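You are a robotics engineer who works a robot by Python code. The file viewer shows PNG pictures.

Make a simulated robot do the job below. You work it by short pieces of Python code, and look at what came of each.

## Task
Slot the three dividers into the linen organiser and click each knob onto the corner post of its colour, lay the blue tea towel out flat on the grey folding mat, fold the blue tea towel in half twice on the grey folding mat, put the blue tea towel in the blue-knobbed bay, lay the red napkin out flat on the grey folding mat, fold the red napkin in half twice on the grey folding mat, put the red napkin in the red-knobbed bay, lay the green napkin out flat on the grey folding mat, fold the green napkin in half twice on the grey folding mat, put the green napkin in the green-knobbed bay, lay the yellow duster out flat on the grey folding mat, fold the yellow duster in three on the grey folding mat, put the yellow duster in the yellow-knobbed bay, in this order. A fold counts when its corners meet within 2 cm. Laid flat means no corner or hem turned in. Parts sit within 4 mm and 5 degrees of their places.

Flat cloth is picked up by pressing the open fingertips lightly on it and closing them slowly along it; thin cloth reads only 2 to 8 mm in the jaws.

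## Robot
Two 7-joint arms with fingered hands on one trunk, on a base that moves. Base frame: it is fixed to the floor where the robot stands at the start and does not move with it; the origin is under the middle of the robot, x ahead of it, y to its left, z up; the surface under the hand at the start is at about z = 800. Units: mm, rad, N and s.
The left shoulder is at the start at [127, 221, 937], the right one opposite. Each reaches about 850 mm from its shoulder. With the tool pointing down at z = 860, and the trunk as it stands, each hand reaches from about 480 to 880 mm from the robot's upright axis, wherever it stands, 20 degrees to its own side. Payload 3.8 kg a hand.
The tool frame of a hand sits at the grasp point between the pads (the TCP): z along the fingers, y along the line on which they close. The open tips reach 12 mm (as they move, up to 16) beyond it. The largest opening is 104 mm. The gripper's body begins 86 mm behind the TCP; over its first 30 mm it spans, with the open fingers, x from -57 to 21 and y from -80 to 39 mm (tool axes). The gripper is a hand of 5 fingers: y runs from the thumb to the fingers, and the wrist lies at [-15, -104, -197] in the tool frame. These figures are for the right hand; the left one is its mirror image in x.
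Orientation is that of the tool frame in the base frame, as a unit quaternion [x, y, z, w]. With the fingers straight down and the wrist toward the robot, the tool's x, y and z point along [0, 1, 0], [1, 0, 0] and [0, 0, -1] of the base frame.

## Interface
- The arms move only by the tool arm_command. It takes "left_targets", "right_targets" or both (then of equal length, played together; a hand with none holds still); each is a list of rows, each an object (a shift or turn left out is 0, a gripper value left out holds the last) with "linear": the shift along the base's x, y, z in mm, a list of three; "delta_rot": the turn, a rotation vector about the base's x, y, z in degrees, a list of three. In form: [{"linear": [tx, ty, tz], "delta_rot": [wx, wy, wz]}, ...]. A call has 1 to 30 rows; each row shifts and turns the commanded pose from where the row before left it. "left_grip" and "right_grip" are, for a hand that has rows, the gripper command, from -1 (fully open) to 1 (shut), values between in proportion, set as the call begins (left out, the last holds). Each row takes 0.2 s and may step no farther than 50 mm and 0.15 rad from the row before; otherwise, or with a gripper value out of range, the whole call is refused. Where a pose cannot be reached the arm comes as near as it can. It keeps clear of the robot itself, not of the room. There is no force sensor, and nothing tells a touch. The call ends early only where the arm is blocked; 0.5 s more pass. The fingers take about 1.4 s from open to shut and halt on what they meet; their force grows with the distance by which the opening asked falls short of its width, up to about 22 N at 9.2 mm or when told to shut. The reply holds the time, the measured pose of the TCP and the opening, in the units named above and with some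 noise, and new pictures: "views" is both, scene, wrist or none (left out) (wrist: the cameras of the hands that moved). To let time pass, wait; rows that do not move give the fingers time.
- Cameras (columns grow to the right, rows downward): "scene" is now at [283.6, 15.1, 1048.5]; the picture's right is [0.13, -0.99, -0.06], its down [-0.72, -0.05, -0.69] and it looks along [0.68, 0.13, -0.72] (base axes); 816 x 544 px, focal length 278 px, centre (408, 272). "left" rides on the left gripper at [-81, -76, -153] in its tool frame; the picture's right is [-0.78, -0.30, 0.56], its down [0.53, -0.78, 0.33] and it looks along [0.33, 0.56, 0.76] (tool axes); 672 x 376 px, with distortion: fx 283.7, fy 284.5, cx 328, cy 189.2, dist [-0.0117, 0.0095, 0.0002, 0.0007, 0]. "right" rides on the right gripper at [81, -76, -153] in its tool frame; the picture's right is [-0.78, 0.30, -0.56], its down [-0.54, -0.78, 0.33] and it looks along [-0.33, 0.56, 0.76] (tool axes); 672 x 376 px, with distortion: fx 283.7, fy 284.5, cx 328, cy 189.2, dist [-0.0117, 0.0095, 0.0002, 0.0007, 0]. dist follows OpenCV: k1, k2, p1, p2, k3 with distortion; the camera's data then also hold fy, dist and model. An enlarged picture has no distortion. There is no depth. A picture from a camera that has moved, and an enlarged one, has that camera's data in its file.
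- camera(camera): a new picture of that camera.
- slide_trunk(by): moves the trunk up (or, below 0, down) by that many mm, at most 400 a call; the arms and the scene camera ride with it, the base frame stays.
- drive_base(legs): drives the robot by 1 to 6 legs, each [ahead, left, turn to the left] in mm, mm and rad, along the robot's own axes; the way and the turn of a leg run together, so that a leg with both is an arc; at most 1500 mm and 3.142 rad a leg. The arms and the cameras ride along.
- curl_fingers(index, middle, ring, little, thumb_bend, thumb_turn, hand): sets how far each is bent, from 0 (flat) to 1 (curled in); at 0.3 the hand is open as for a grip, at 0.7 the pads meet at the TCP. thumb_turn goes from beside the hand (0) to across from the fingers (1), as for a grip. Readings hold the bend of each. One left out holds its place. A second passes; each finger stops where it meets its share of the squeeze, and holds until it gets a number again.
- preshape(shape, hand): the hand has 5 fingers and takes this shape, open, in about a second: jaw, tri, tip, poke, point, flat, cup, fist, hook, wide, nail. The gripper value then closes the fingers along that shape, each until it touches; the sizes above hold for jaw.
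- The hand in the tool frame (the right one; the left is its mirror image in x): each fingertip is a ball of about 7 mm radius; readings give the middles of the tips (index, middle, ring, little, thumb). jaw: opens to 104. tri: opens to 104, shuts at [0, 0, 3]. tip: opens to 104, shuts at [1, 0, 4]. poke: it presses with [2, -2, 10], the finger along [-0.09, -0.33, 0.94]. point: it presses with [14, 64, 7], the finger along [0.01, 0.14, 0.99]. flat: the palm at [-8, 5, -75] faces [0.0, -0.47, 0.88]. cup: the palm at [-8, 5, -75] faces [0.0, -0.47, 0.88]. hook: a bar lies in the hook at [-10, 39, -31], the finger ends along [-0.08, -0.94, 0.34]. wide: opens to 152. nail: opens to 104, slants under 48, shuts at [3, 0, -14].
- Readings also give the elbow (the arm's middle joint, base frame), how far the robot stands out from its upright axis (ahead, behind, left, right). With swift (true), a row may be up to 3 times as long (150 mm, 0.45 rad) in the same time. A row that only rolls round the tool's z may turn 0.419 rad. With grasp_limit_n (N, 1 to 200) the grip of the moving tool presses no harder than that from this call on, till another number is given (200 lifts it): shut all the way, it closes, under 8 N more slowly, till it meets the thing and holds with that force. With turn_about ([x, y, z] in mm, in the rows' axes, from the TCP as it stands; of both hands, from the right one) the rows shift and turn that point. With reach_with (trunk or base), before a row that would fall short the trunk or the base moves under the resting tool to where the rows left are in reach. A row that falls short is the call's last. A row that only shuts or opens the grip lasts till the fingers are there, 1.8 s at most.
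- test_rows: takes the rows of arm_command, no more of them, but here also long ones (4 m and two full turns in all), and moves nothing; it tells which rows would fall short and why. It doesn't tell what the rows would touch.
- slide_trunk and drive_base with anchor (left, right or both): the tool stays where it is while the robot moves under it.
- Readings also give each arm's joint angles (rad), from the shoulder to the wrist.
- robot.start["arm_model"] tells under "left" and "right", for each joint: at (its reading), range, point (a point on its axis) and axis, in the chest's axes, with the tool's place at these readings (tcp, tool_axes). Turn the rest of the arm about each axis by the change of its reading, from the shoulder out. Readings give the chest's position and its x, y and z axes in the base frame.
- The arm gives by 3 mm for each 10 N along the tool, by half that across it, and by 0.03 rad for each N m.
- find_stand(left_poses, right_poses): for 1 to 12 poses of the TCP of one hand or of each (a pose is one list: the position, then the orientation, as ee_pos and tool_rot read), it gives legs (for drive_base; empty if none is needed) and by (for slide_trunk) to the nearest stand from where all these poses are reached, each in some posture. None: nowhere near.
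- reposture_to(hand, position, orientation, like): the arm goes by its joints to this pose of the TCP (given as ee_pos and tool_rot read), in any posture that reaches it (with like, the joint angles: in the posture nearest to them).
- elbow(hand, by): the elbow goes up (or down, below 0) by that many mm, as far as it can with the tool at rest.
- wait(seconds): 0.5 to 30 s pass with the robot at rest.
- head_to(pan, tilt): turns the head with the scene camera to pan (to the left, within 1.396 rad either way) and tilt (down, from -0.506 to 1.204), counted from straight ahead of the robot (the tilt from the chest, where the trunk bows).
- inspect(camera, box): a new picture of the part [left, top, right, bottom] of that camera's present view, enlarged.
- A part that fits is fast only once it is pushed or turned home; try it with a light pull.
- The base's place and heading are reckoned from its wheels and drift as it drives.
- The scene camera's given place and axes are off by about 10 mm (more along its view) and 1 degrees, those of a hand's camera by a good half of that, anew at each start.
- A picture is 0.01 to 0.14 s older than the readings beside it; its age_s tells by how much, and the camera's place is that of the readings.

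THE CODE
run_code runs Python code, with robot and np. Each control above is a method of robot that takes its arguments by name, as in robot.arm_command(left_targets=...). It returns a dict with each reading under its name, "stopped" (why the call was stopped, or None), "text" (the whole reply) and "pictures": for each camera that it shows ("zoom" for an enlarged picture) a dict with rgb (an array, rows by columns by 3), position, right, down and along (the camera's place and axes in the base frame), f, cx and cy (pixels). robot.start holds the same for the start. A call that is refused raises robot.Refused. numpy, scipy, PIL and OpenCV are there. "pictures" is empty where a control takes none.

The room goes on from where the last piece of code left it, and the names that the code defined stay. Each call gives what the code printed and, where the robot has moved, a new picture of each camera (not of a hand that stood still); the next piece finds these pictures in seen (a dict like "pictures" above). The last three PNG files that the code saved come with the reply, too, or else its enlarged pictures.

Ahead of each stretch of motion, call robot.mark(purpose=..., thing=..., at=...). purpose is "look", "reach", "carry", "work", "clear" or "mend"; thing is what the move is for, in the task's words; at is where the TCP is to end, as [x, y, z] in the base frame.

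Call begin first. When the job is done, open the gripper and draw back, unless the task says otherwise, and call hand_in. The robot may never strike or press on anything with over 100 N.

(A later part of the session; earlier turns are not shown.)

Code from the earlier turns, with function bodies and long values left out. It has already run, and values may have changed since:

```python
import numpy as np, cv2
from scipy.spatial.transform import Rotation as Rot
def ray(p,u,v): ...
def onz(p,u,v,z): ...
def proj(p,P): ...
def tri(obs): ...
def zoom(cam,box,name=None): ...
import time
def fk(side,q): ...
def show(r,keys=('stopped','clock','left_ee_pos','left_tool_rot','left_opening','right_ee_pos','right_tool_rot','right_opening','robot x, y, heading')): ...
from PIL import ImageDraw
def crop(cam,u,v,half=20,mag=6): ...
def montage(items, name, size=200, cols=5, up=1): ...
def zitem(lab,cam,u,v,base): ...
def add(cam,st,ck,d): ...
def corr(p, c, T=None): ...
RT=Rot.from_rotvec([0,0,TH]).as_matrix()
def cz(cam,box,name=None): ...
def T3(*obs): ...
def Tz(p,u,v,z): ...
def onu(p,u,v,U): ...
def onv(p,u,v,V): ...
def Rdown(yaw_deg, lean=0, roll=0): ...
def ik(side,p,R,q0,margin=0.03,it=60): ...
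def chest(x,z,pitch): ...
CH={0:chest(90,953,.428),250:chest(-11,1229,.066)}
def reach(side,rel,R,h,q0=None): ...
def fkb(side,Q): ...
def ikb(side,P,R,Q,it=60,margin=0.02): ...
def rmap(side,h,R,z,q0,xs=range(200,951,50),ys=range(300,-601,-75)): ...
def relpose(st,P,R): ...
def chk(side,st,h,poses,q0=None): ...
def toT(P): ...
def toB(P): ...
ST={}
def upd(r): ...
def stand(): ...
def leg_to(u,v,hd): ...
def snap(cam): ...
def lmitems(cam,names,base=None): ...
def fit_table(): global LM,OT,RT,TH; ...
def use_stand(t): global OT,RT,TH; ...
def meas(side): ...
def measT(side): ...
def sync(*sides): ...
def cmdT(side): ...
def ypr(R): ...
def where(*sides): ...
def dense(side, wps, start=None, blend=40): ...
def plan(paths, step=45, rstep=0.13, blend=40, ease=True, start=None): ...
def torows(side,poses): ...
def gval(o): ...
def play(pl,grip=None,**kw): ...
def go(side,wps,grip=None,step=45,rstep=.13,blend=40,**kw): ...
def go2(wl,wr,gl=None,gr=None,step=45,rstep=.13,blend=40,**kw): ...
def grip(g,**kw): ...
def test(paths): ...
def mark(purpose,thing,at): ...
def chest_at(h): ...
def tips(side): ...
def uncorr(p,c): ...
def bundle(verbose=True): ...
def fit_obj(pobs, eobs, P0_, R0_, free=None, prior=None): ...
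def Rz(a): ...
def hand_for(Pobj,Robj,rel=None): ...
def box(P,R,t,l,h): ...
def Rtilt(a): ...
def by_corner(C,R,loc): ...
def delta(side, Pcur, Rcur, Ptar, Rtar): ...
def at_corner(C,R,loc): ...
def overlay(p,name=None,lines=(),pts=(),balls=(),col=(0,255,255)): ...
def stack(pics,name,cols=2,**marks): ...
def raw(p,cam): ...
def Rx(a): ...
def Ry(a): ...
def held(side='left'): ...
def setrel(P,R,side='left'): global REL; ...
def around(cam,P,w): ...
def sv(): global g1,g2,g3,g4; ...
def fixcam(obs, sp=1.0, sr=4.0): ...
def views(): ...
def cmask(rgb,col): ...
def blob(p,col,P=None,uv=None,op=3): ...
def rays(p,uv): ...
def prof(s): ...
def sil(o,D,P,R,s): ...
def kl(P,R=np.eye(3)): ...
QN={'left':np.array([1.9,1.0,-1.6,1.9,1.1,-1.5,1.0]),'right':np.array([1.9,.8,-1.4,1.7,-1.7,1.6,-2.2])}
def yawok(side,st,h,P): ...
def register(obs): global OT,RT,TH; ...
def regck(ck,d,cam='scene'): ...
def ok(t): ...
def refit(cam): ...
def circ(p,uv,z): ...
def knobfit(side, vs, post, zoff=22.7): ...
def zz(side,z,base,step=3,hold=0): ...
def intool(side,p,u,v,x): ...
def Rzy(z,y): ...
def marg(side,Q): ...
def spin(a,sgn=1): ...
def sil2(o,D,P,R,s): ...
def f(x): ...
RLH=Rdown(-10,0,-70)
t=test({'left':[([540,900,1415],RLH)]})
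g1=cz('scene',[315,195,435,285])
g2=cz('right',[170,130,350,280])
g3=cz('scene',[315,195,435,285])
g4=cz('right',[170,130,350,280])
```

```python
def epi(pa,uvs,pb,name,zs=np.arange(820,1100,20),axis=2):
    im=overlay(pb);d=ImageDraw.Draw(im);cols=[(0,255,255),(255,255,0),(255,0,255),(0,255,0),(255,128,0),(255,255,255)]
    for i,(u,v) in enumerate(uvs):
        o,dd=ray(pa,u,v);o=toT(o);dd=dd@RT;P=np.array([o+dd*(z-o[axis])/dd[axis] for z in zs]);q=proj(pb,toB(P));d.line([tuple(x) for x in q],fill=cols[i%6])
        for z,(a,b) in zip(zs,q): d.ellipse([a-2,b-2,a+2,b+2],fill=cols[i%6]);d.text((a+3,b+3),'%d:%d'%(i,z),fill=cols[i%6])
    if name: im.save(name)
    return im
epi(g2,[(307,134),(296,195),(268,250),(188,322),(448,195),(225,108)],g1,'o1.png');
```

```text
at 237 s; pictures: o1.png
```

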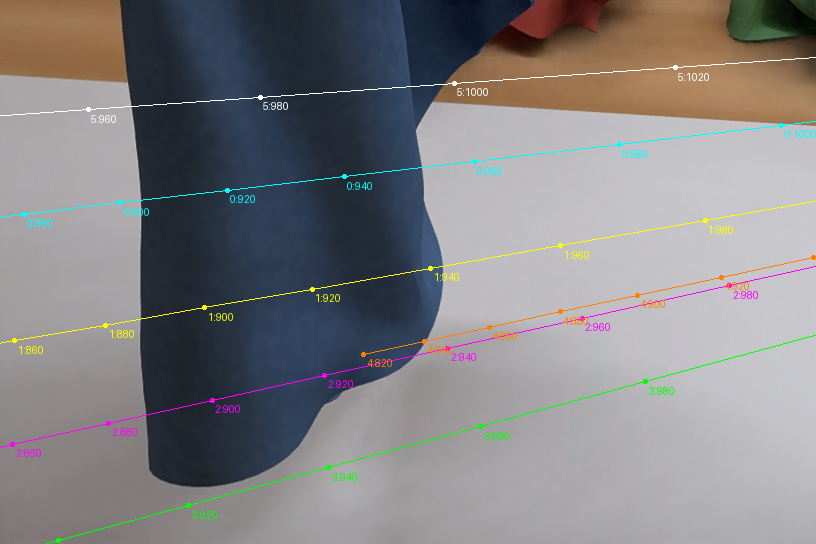

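```python
print(Tz(g2,307,134,948),Tz(g2,296,195,942),Tz(g2,268,250,935),Tz(g2,448,195,822))
RLH=Rdown(-75,0,-62)
t=test({'left':[([520,890,1420],RLH)]})
if ok(t):
    r=go('left',[([520,890,1420],RLH)],rstep=.08);r=upd(robot.wait(seconds=3));where('left');print(r['stands out'])
    g1=cz('scene',[290,150,470,310]);g2=cz('right',[130,90,370,310]);stack([g1,g2],'o1.png',2)
```

```text
[551.6 925.5 948. ] [517.99 905.5  942.  ] [488.5  908.81 935.  ] [595.15 956.32 822.  ]
left hand would fall short: row 1 (row 1: the arm is stretched; short by 11.0 mm and 0.559 rad; no clear posture reaches the last pose from here; it does with the base 100.0 mm ahead and 0.0 to the left and the trunk moved by 150.0; with reach_with the robot looks for a place from which the rows are in reach)
at 237 s; pictures: scene
```

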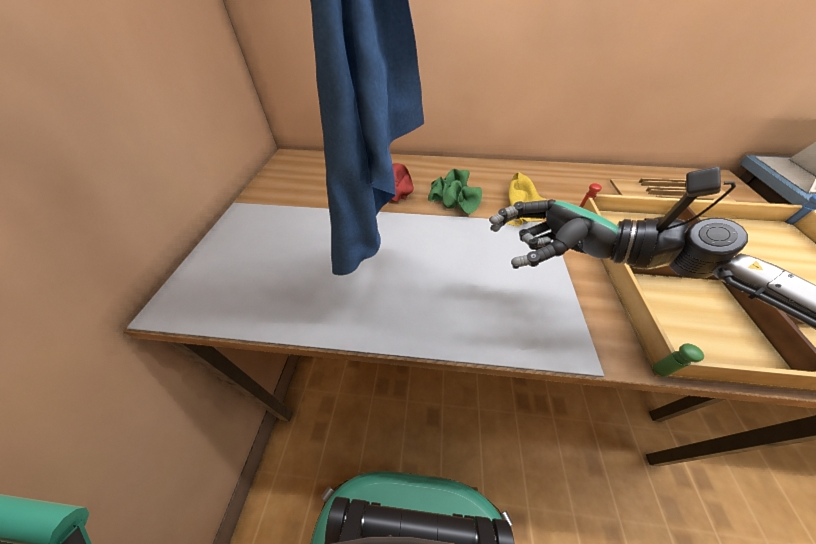

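```python
import inspect as _insp
sync()
print(stand(), where('left','right'))
ps=snap('scene'); pr=snap('right'); pl_=snap('left')
stack([ps,pr,pl_],'cur.png',2)
print({k:(v if not isinstance(v,dict) else '...') for k,v in ST.items() if k not in('text','pictures')})
```

```text
left T [ 538.8  899.8 1415.6] ypr [-10.   0. -70.] cmd [ 538.8  899.8 1415.6] open 0.0 elbow [ 298. 1191. 1204.] q [1.845, 0.675, -0.681, 1.328, 1.855, -1.302, 1.094]
right T [488.4 701.7 979.9] ypr [14.9  0.1 69.8] cmd [488.4 701.7 979.9] open 68.6 elbow [ 155.  318. 1059.] q [0.806, 1.19, -0.862, 1.934, -0.805, 0.565, -2.972]
[ 10.66 804.22  -0.08] None
{'stopped': None, 'clock': 235.6, 'left_ee_pos': [781.4, 715.0, 1415.6], 'left_tool_rot': [0.698, 0.428, -0.489, 0.3], 'left_opening': 0.0, 'left_shape': 'tri', 'left_bend': [0.71, 0.72, 1.0, 1.0, 0.7, 1.0], 'left_fingertips': [[-8.9, 0.1, 3.6], [8.8, -2.5, 2.5], [25.2, -3.8, -65.4], [36.8, -4.9, -69.9], [-0.7, -8.6, 3.7]], 'left_joint angles': [1.845, 0.675, -0.681, 1.328, 1.855, -1.302, 1.094], 'left_elbow': [635.8, 1063.5, 1203.6], 'right_ee_pos': [675.4, 540.2, 979.9], 'right_tool_rot': [0.59, 0.57, 0.412, -0.397], 'right_opening': 68.6, 'right_shape': 'tri', 'right_bend': [0.43, 0.43, 0.95, 0.96, 0.44, 1.0], 'right_fingertips': [[8.9, 42.6, 3.9], [-7.9, 42.1, 4.2], [-25.3, -6.7, -55.6], [-35.9, -8.0, -62.2], [-0.6, -43.2, 2.2]], 'right_joint angles': [0.806, 1.19, -0.862, 1.934, -0.805, 0.565, -2.972], 'right_elbow': [245.0, 270.3, 1059.2], 'trunk travel left (down, up)': [-225.0, 232.0], 'robot x, y, heading': [248.3, 777.5, -0.297], 'stands out': [585.0, 362.0, 466.0, 559.0], 'chest position': [259.0, 773.0, 1152.4], 'chest axes': [[0.947, -0.2888, -0.1409], [0.2917, 0.9565, 0.0], [0.1348, -0.0411, 0.99]], 'head pan, tilt': [0.098, 0.7],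 "left joints allow a turn about the tool's z of": [1.92, -1.047], 'left hand out of reach, approached as far as the arm can': 'row 14 (row 14: joint 4 at its end (1 is at the shoulder); short by 4.0 mm and 0.0 rad)', "right joints allow a turn about the tool's z of": [3.142, 0.0]}
at 237 s; pictures: cur.png
```

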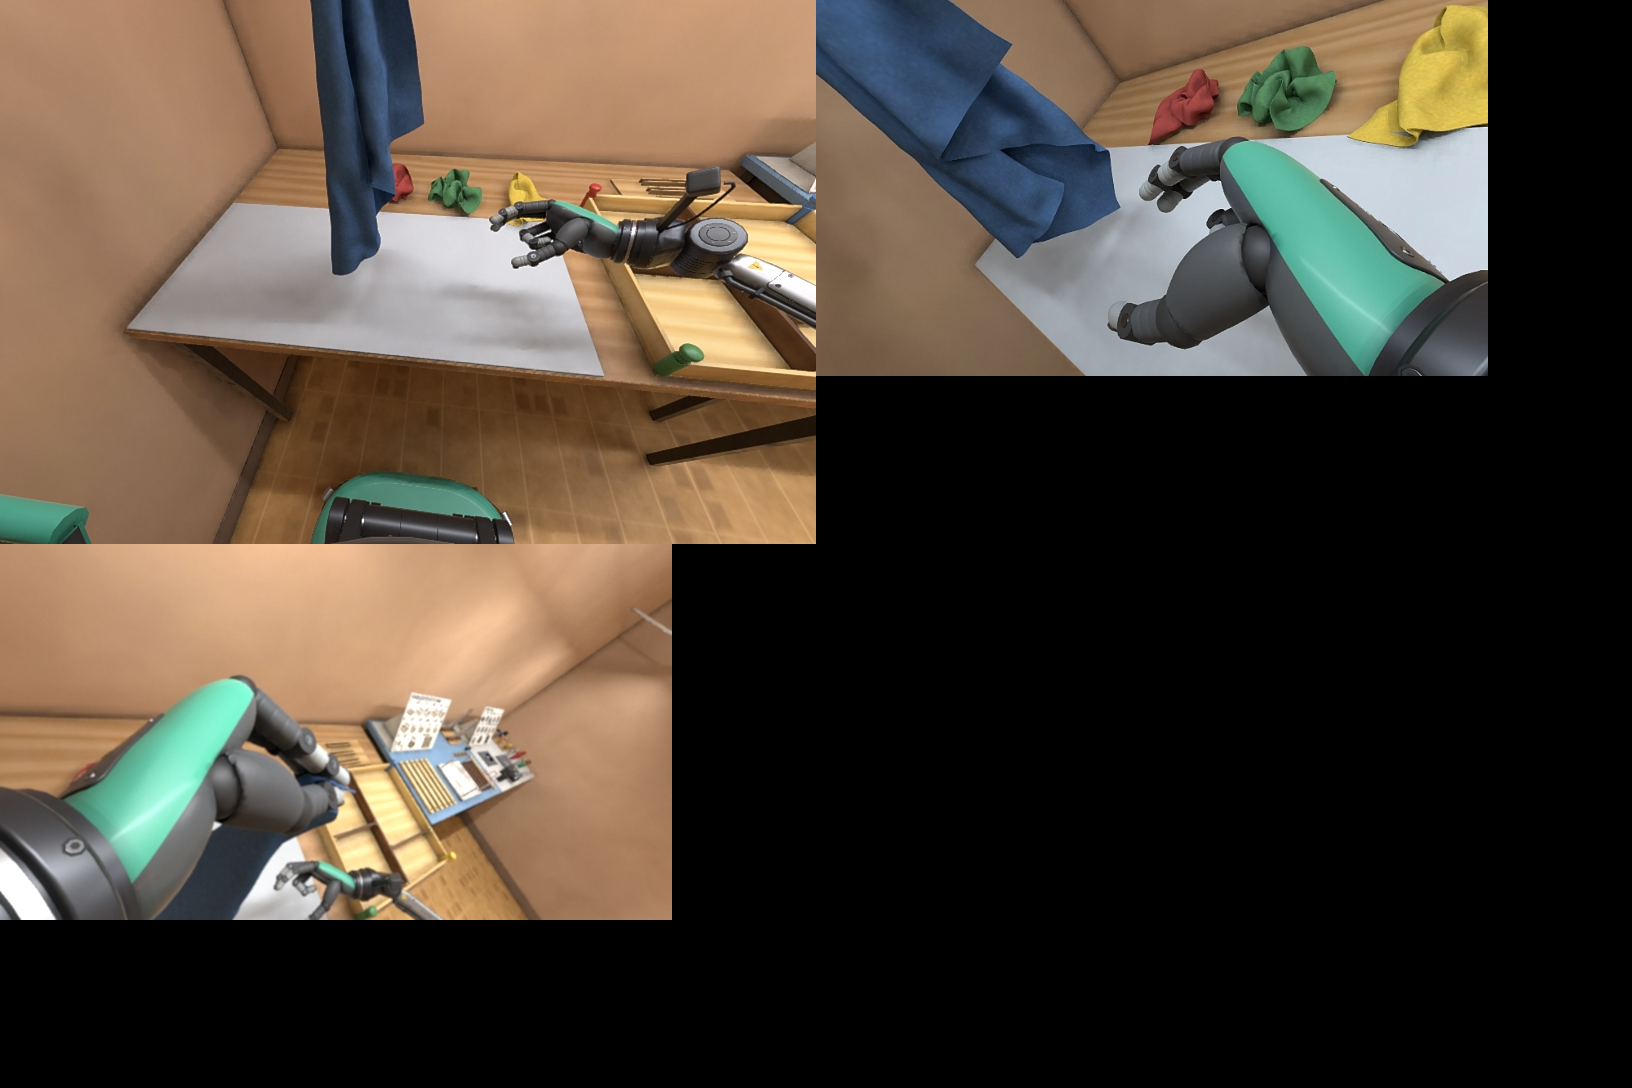

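```python
a=cz('scene',[230,60,530,300]); b=cz('right',[60,20,400,280])
stack([a,b],'cur.png',2,pts=[(552,925,948),(595,956,822),(518,905,942),(488,909,935)])
print(a['rgb'].shape,b['rgb'].shape)
```

```text
(544, 816, 3) (378, 672, 3)
at 237 s; pictures: cur.png
```

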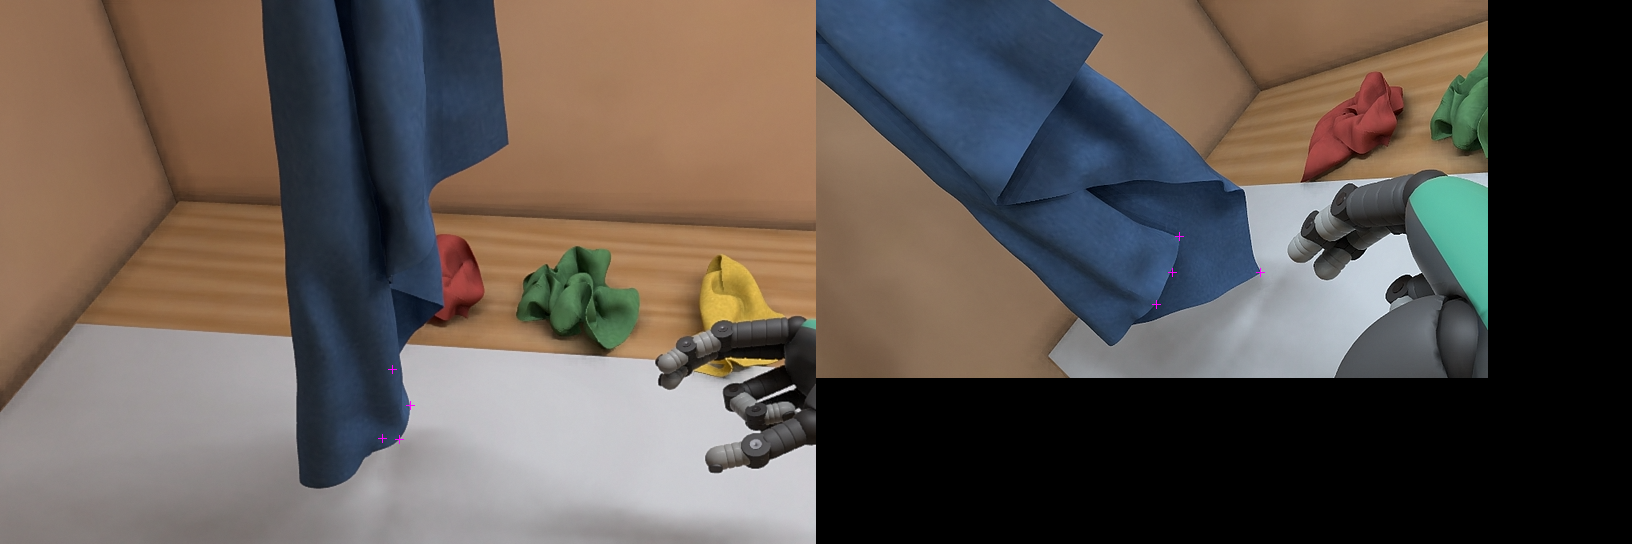

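```python
def follow(side,st,h,poses,q0,start=None,n=8):
    # follow straight segments in the model; returns max err, final q, min margin, elbow
    c,M=CH[h];q=np.array(q0,float)[None];p0,R0=start if start is not None else cmdT(side);worst=0;mm=9;els=[]
    for P,R in poses:
        P=np.array(P,float);rv=Rot.from_matrix(R@R0.T).as_rotvec()
        for t in np.linspace(0,1,n+1)[1:]:
            p,Rr=relpose(st,p0+t*(P-p0),Rot.from_rotvec(t*rv).as_matrix()@R0)
            q,e,pts=ikb(side,(M.T@(p-c))[None],(M.T@Rr)[None],q,it=12)
            worst=max(worst,e[0]);mm=min(mm,marg(side,q)[0]);els.append(pts[0,3]@M.T+c)
        p0,R0=P,R
    return worst,q[0],mm,np.array(els)
st=stand();ql=ST['left_joint angles'];qr=ST['right_joint angles']
np.set_printoptions(precision=2,suppress=True,linewidth=200)
for h in (175,250):
  for P in [(480,880,1420),(440,850,1420),(400,850,1420),(440,900,1420),(400,900,1420),(400,800,1420)]:
    s=''
    for yl in (-45,-60,-75,-90):
        w,q,mm,el=follow('left',st,h,[(P,Rdown(yl,0,-65))],ql)
        s+=' | %d e%.0f m%.2f elv%.0f'%(yl,w,mm,el[:,1].max())
    print(h,P,s)
for h in (175,250):
  for P in [(480,850,960),(440,820,960),(400,820,960),(400,770,960)]:
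    s=''
    for yr,le in ((15,-10),(30,-10),(30,-25),(45,-25),(60,-25)):
        w,q,mm,el=follow('right',st,h,[(P,Rdown(yr,le,75))],qr)
        s+=' | %d/%d e%.0f m%.2f'%(yr,le,w,mm)
    print(h,P,s)
```

```text
175 (480, 880, 1420)  | -45 e0 m0.27 elv382 | -60 e5 m0.02 elv378 | -75 e75 m0.05 elv373 | -90 e129 m0.06 elv369
175 (440, 850, 1420)  | -45 e0 m0.39 elv383 | -60 e0 m0.16 elv379 | -75 e12 m0.02 elv375 | -90 e50 m0.02 elv371
175 (400, 850, 1420)  | -45 e0 m0.44 elv386 | -60 e0 m0.25 elv382 | -75 e0 m0.02 elv378 | -90 e27 m0.02 elv374
175 (440, 900, 1420)  | -45 e0 m0.30 elv385 | -60 e0 m0.07 elv381 | -75 e20 m0.02 elv377 | -90 e58 m0.02 elv373
175 (400, 900, 1420)  | -45 e0 m0.36 elv388 | -60 e0 m0.17 elv384 | -75 e0 m0.02 elv380 | -90 e36 m0.02 elv376
175 (400, 800, 1420)  | -45 e0 m0.52 elv384 | -60 e0 m0.33 elv380 | -75 e0 m0.08 elv376 | -90 e23 m0.02 elv371
250 (480, 880, 1420)  | -45 e0 m0.36 elv402 | -60 e0 m0.08 elv397 | -75 e28 m0.02 elv393 | -90 e69 m0.02 elv389
250 (440, 850, 1420)  | -45 e0 m0.48 elv403 | -60 e0 m0.24 elv399 | -75 e0 m0.02 elv395 | -90 e40 m0.02 elv390
250 (400, 850, 1420)  | -45 e0 m0.53 elv406 | -60 e0 m0.32 elv402 | -75 e0 m0.09 elv398 | -90 e15 m0.02 elv393
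250 (440, 900, 1420)  | -45 e0 m0.39 elv405 | -60 e0 m0.15 elv401 | -75 e6 m0.02 elv397 | -90 e49 m0.02 elv392
250 (400, 900, 1420)  | -45 e0 m0.45 elv408 | -60 e0 m0.24 elv404 | -75 e0 m0.02 elv400 | -90 e26 m0.02 elv395
250 (400, 800, 1420)  | -45 e0 m0.61 elv404 | -60 e0 m0.40 elv400 | -75 e0 m0.16 elv396 | -90 e10 m0.02 elv391
175 (480, 850, 960)  | 15/-10 e0 m0.10 | 30/-10 e0 m0.08 | 30/-25 e0 m0.13 | 45/-25 e0 m0.11 | 60/-25 e0 m0.10
175 (440, 820, 960)  | 15/-10 e0 m0.08 | 30/-10 e0 m0.06 | 30/-25 e0 m0.12 | 45/-25 e0 m0.10 | 60/-25 e0 m0.08
175 (400, 820, 960)  | 15/-10 e0 m0.08 | 30/-10 e0 m0.06 | 30/-25 e0 m0.12 | 45/-25 e0 m0.10 | 60/-25 e0 m0.08
175 (400, 770, 960)  | 15/-10 e0 m0.05 | 30/-10 e0 m0.04 | 30/-25 e0 m0.10 | 45/-25 e0 m0.08 | 60/-25 e0 m0.07
250 (480, 850, 960)  | 15/-10 e0 m0.02 | 30/-10 e0 m0.02 | 30/-25 e0 m0.02 | 45/-25 e0 m0.02 | 60/-25 e9 m0.02
250 (440, 820, 960)  | 15/-10 e0 m0.02 | 30/-10 e0 m0.02 | 30/-25 e0 m0.02 | 45/-25 e0 m0.02 | 60/-25 e0 m0.02
250 (400, 820, 960)  | 15/-10 e0 m0.02 | 30/-10 e0 m0.02 | 30/-25 e0 m0.02 | 45/-25 e0 m0.02 | 60/-25 e0 m0.02
250 (400, 770, 960)  | 15/-10 e0 m0.02 | 30/-10 e0 m0.02 | 30/-25 e0 m0.02 | 45/-25 e0 m0.02 | 60/-25 e0 m0.02
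at 237 s; pictures: none, as the robot has not moved
```

```python
wl=[((430,860,1420),Rdown(-60,0,-65))]; wr=[((515,725,985),Rdown(35,-15,75))]
t=test({'left':wl,'right':wr})
if ok(t):
    mark('work','blue tea towel',(430,860,1420))
    r=go2(wl,wr,step=20,rstep=.07)
    upd(robot.wait(seconds=1.5))
    where('left','right')
    a=around('scene',(450,850,980),330); b=snap('right')
    stack([a,b],'cur.png',2,pts=[(457,867,953)])
```

```text
every row is in reach
left T [ 429.9  859.3 1419.3] ypr [-59.8   0.  -64.8] cmd [ 430.  860. 1420.] open 0.0 elbow [ 333. 1094. 1237.] q [1.953, 0.305, -0.579, 0.88, 2.26, -1.838, 0.625]
right T [516.4 724.4 987.1] ypr [ 34.8 -14.8  75.2] cmd [515. 725. 985.] open 68.6 elbow [ 246.  383. 1031.] q [1.089, 0.817, -0.944, 1.447, -0.857, 1.162, -2.827]
at 243 s; pictures: scene, right, left, cur.png
```

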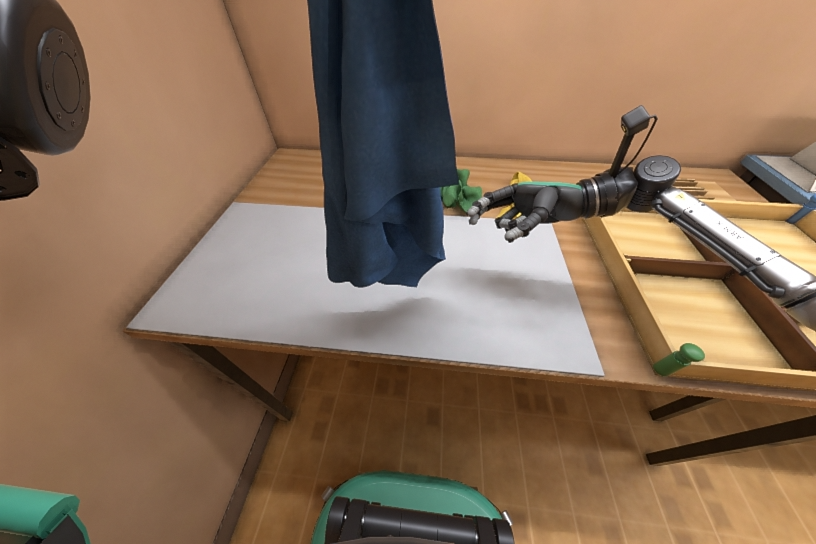

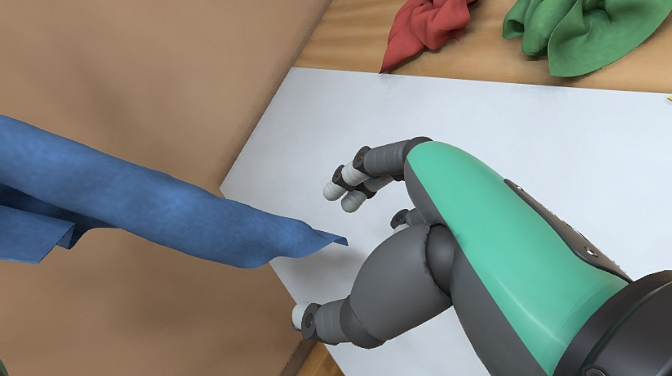

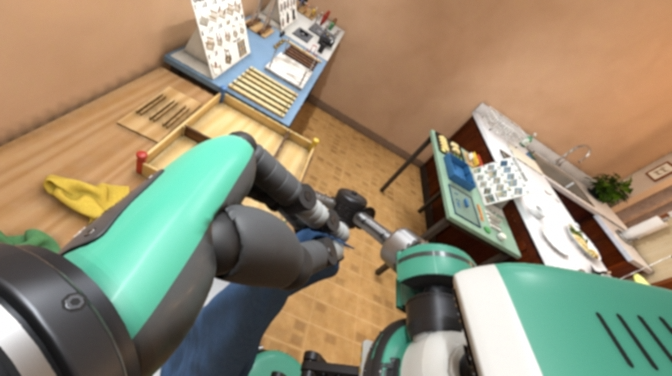

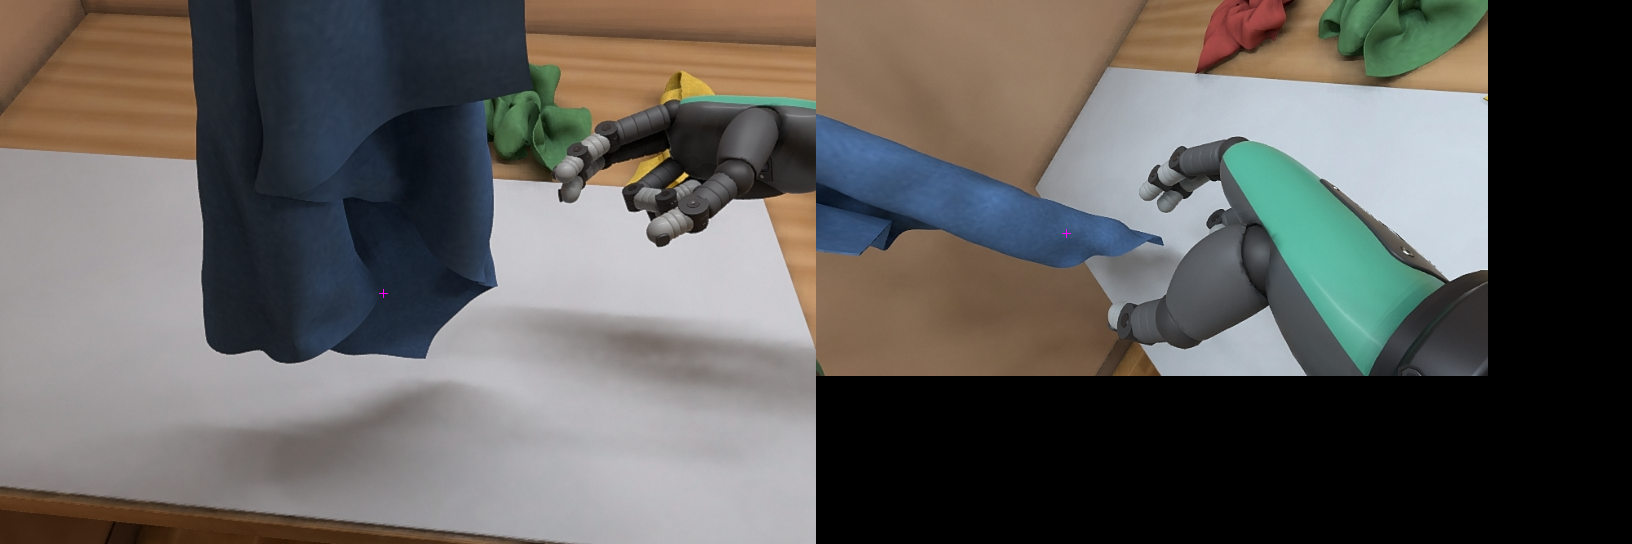

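```python
a=cz('scene',[300,150,510,290]); b=cz('right',[0,100,380,313])
stack([a,b],'cur.png',2,pts=[(457,867,953),(420,879,946),(404,905,939),(509,853,826)])
```

```text
at 244 s; pictures: cur.png
```

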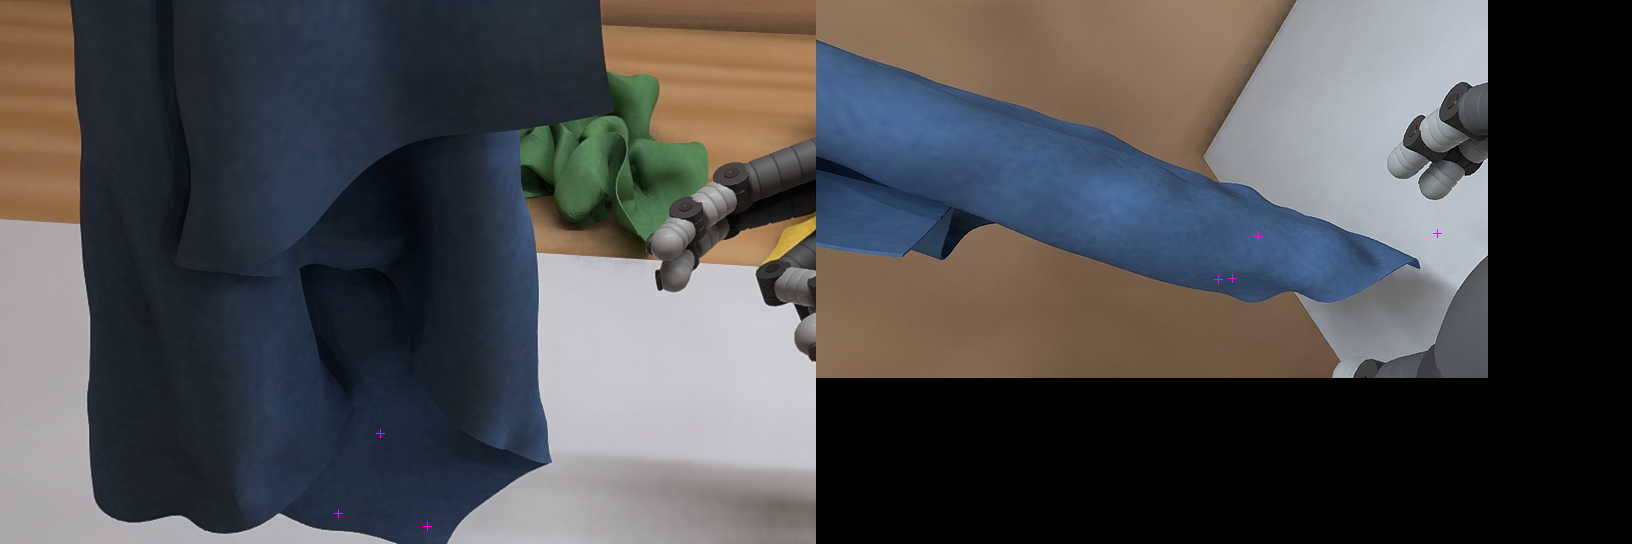

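```python
B,e=T3((a,611,114),(b,88,254)); print('B',B,e)
print('fold',T3((a,549,461),(b,602,262)))
def lerpR(R0,R1,t): return Rot.from_rotvec(t*Rot.from_matrix(R1@R0.T).as_rotvec()).as_matrix()@R0
def rngs(ok_,xs):
    s=[];on=None
    for o,x in zip(ok_,xs):
        if o and on is None:on=x
        if not o and on is not None:s.append((on,px));on=None
        px=x
    if on is not None:s.append((on,px))
    return s
dv=np.arange(0,1000,25)
for psi in (45,60):
  for u0 in (60,120):
    for h in (50,175):
        out=[]
        for z,Rl,Rr in ((1280,Rdown(60,10,-70),Rdown(80,45,15)),(1050,Rdown(45,10,-55),Rdown(85,25,10)),(825,Rdown(25,0,-45),Rdown(90,10,0))):
            el,_,_=chk('left',(u0,0,psi),h,[((400,v,z),Rl) for v in dv],QN['left'])
            er,_,_=chk('right',(u0,0,psi),h,[((715,v,z),Rr) for v in dv],QN['right'])
            out.append((rngs(el<1,dv),rngs(er<1,dv)))
        print(psi,u0,h,[[[(int(a_),int(b_)) for a_,b_ in x] for x in o] for o in out])
```

```text
B [ 441.28  794.65 1108.23] [1.1, 1.1]
fold (array([499.65, 794.99, 894.7 ]), [0.7, 0.7])
45 60 50 [[[(0, 725)], []], [[(0, 750)], []], [[(0, 675)], [(0, 125)]]]
45 60 175 [[[(0, 725)], []], [[(0, 725)], []], [[(0, 600)], [(0, 50)]]]
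45 120 50 [[[(0, 725)], []], [[(0, 25), (350, 775)], []], [[(275, 700)], [(0, 125)]]]
45 120 175 [[[(0, 100), (275, 750)], []], [[(325, 725)], []], [[(0, 625)], [(0, 75)]]]
60 60 50 [[[(0, 650)], []], [[(0, 700)], []], [[(0, 625)], [(0, 175)]]]
60 60 175 [[[(0, 675)], []], [[(0, 650)], []], [[(0, 525)], [(0, 200)]]]
60 120 50 [[[(0, 700)], []], [[(0, 100), (225, 725)], []], [[(0, 650)], [(0, 200)]]]
60 120 175 [[[(0, 700)], []], [[(0, 25), (200, 675)], []], [[(0, 575)], [(0, 225)]]]
at 244 s; pictures: none, as the robot has not moved
```

```python
dv=np.arange(-500,525,25)
for psi in (0,-15):
  for u0 in (10,60):
    for h in (175,250):
        out=[]
        for z,Rl,Rr in ((1280,Rdown(0,10,-55),Rdown(-60,0,15)),(1050,Rdown(0,10,-50),Rdown(-70,0,10)),(825,Rdown(0,10,-45),Rdown(-85,0,0))):
            el,_,_=chk('left',(u0,0,psi),h,[((705,v,z),Rl) for v in dv],QN['left'])
            er,_,_=chk('right',(u0,0,psi),h,[((392,v,z),Rr) for v in dv],QN['right'])
            out.append((rngs(el<1,dv),rngs(er<1,dv)))
        print(psi,u0,h,[[[(int(a_),int(b_)) for a_,b_ in x] for x in o] for o in out])
```

```text
0 10 175 [[[(-200, 300)], [(-225, 150)]], [[(-275, 400)], [(-500, 150)]], [[(-175, 325)], [(-500, 125)]]]
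0 10 250 [[[(-200, 300)], [(-500, 175)]], [[(-225, 350)], [(-500, 150)]], [[(-25, 150)], [(-500, 100)]]]
0 60 175 [[[(-275, 375)], [(-500, -425), (-75, 150)]], [[(-325, 450)], [(-500, -450), (-175, 150)]], [[(-250, 400)], [(-500, 125)]]]
0 60 250 [[[(-275, 400)], [(-500, -375), (-275, 175)]], [[(-300, 425)], [(-500, -450), (-175, 150)]], [[(-175, 300)], [(-500, 125)]]]
-15 10 175 [[[(-300, 375)], [(-500, 100)]], [[(-350, 450)], [(-500, 75)]], [[(-300, 400)], [(-500, 25)]]]
-15 10 250 [[[(-325, 375)], [(-500, 100)]], [[(-325, 425)], [(-500, 75)]], [[(-200, 300)], [(-500, 25)]]]
-15 60 175 [[[(-375, 425)], [(-500, 125)]], [[(-400, 500)], [(-500, 75)]], [[(-350, 450)], [(-500, 50)]]]
-15 60 250 [[[(-375, 450)], [(-500, 125)]], [[(-375, 475)], [(-500, 75)]], [[(-275, 375)], [(-500, 50)]]]
at 244 s; pictures: none, as the robot has not moved
```

```python
hem=[(611,114),(560,120),(500,130),(430,135),(380,160),(340,200),(300,245),(270,272),(220,273),(178,265)]
H_=np.concatenate([np.linspace(hem[i],hem[i+1],20) for i in range(len(hem)-1)])
for q in [(110,230),(131,207),(128,258),(150,228),(178,222)]:
    best=sorted([(T3((a,u,v),(b,*q))[1][0],u,v) for u,v in H_])[0]
    print(q,best,T3((a,best[1],best[2]),(b,*q))[0])
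side=[(611,114),(606,70),(601,0)]
S_=np.concatenate([np.linspace(side[i],side[i+1],30) for i in range(2)])
for q in [(45,251),(2,247)]:
    best=sorted([(T3((a,u,v),(b,*q))[1][0],u,v) for u,v in S_])[0]
    print('side',q,best,T3((a,best[1],best[2]),(b,*q))[0])
for yr,le in ((15,0),(15,-10),(25,0),(25,-10)):
    w,q,mm,el=follow('right',stand(),175,[((460,720,1115),Rdown(yr,le,85)),((437,808,1122),Rdown(yr,le,85))],ST['right_joint angles'])
    print(yr,le,w,q,mm)
```

```text
(110, 230) (0.0, np.float64(584.1578947368421), np.float64(117.15789473684211)) [ 446.31  802.04 1105.  ]
(131, 207) (0.0, np.float64(380.0), np.float64(160.0)) [ 428.84  858.67 1098.83]
(128, 258) (0.0, np.float64(267.36842105263156), np.float64(272.05263157894734)) [ 390.47  884.71 1087.69]
(150, 228) (0.0, np.float64(186.8421052631579), np.float64(266.6842105263158)) [ 395.87  908.98 1083.31]
(178, 222) (0.0, np.float64(213.3684210526316), np.float64(271.7368421052632)) [ 404.99  904.93 1074.39]
side (45, 251) (0.1, np.float64(608.9310344827586), np.float64(95.79310344827587)) [ 437.61  796.62 1116.95]
side (2, 247) (0.1, np.float64(606.0), np.float64(70.0)) [ 434.98  798.58 1125.97]
15 0 1.8428942923072745e-12 [ 1.15  1.14 -1.05  2.23 -1.07  0.27 -2.3 ] 0.19587699132464342
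15 -10 2.5761153141145913e-13 [ 1.21  1.14 -1.05  2.23 -1.22  0.39 -1.96] 0.21966155925016606
25 0 2.740495264512912e-13 [ 1.03  1.01 -0.88  2.08 -0.84  0.54 -2.57] 0.1842505769578744
25 -10 2.890278794902234e-13 [ 1.14  1.02 -0.94  2.08 -0.93  0.61 -2.3 ] 0.2082553941549521
at 244 s; pictures: none, as the robot has not moved
```

```python
RB=Rdown(10,0,88)
mark('reach','blue tea towel',(440,806,1120))
r=go('right',[((452,742,1120),RB)],grip=46,step=35)
where('right')
a=around('scene',(441,780,1115),200); b=around('right',(441,790,1112),300)
stack([a,b],'cur.png',2,pts=[B])
```

```text
right T [ 454.   739.7 1120.5] ypr [10.2 -0.  88.2] cmd [ 452.  742. 1120.] open 46.1 elbow [ 141.  307. 1075.] q [0.764, 1.265, -0.661, 2.224, -0.714, 0.325, -2.639]
at 246 s; pictures: scene, right, cur.png
```

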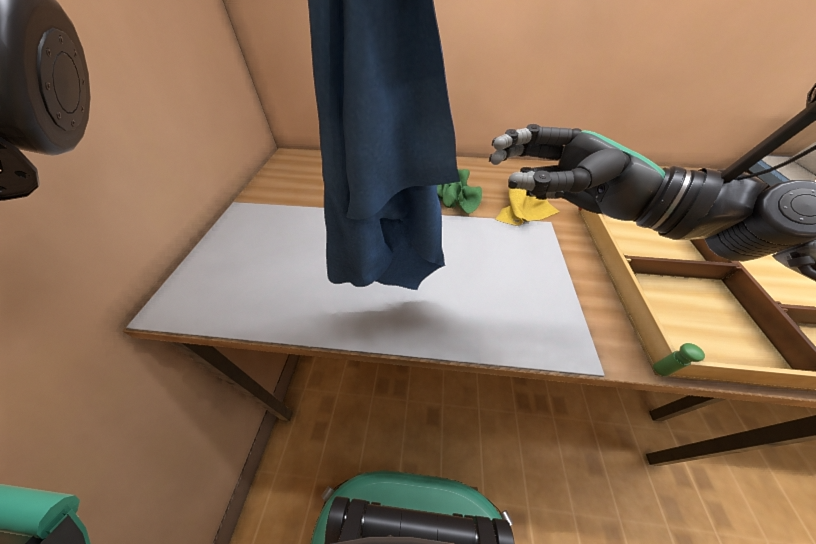

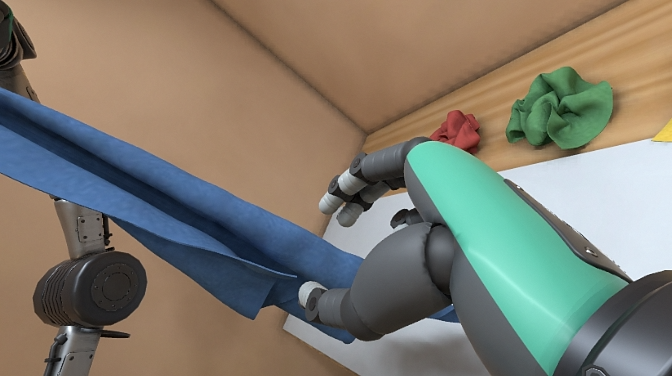

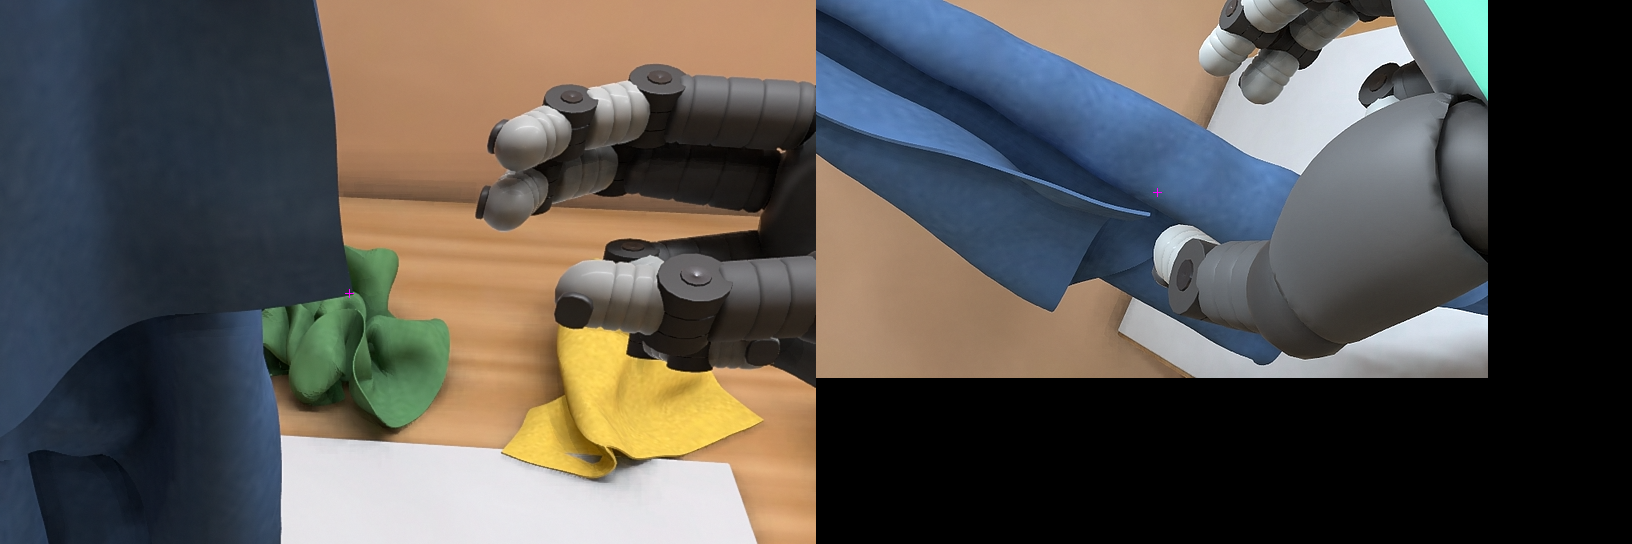

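```python
B,e=T3((a,351,292),(b,335,214)); print(B,e)
for q in [(502,452),(600,478),(762,420),(730,463)]: print(q,Tz(a,*q,808))
P=B+np.array([1,12,14])
r=go('right',[(P,RB)],step=25)
where('right')
a=around('scene',P,160); b=around('right',P,240)
stack([a,b],'cur.png',2,pts=[B])
```

```text
[ 434.77  793.83 1109.73] [2.7, 2.7]
(502, 452) [762.01 654.49 808.  ]
(600, 478) [742.08 595.73 808.  ]
(762, 420) [812.46 480.27 808.  ]
(730, 463) [765.09 511.28 808.  ]
right T [ 437.1  804.9 1125.6] ypr [ 9.9  0.2 88.4] cmd [ 435.8  805.8 1123.7] open 46.1 elbow [ 186.  317. 1111.] q [1.414, 1.216, -1.353, 2.307, -1.225, 0.049, -2.056]
at 248 s; pictures: scene, right, cur.png
```

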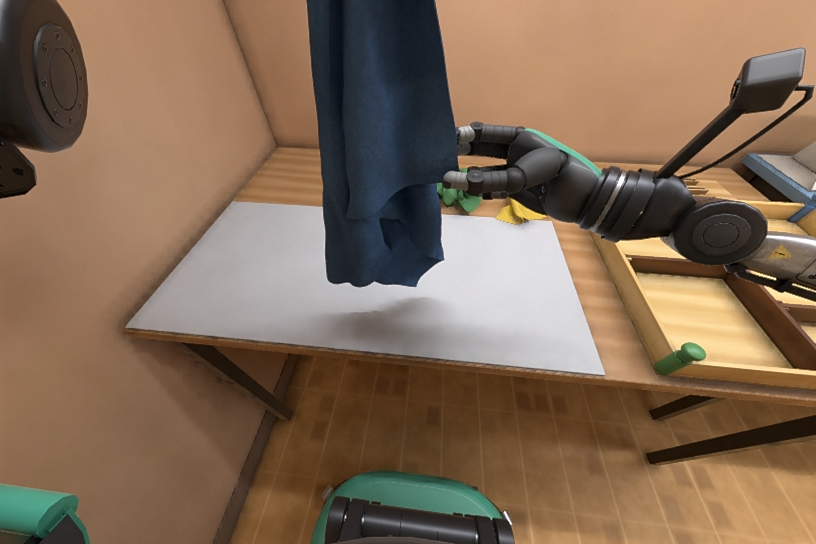

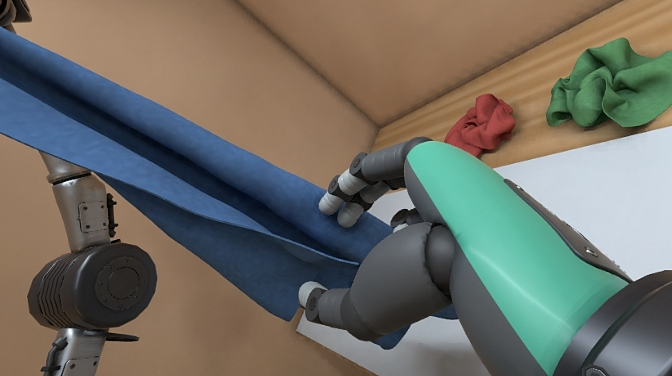

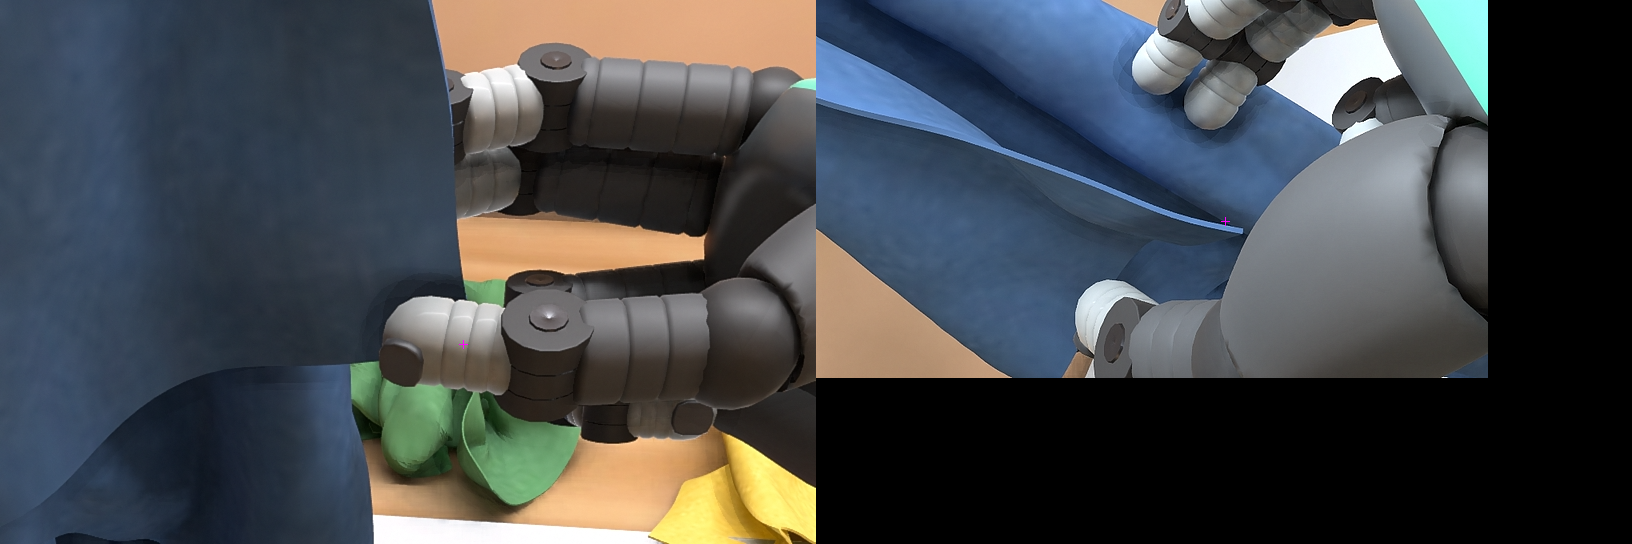

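```python
r=grip({'right':0},grasp_limit_n=200)
upd(robot.wait(seconds=0.5))
where('right')
a=around('scene',P,160); b=around('right',P,240)
stack([a,b],'cur.png',2)
print(ST['right_fingertips'])
```

```text
right T [ 437.6  804.6 1125.2] ypr [ 9.9 -0.1 88.3] cmd [ 435.8  805.8 1123.7] open 0.0 elbow [ 186.  317. 1111.] q [1.412, 1.216, -1.351, 2.306, -1.223, 0.049, -2.058]
[[8.2, 0.6, 4.1], [-8.2, -1.9, 2.7], [-25.0, -6.8, -60.8], [-36.3, -6.8, -67.2], [0.7, -6.8, 2.4]]
at 252 s; pictures: scene, right, cur.png
```

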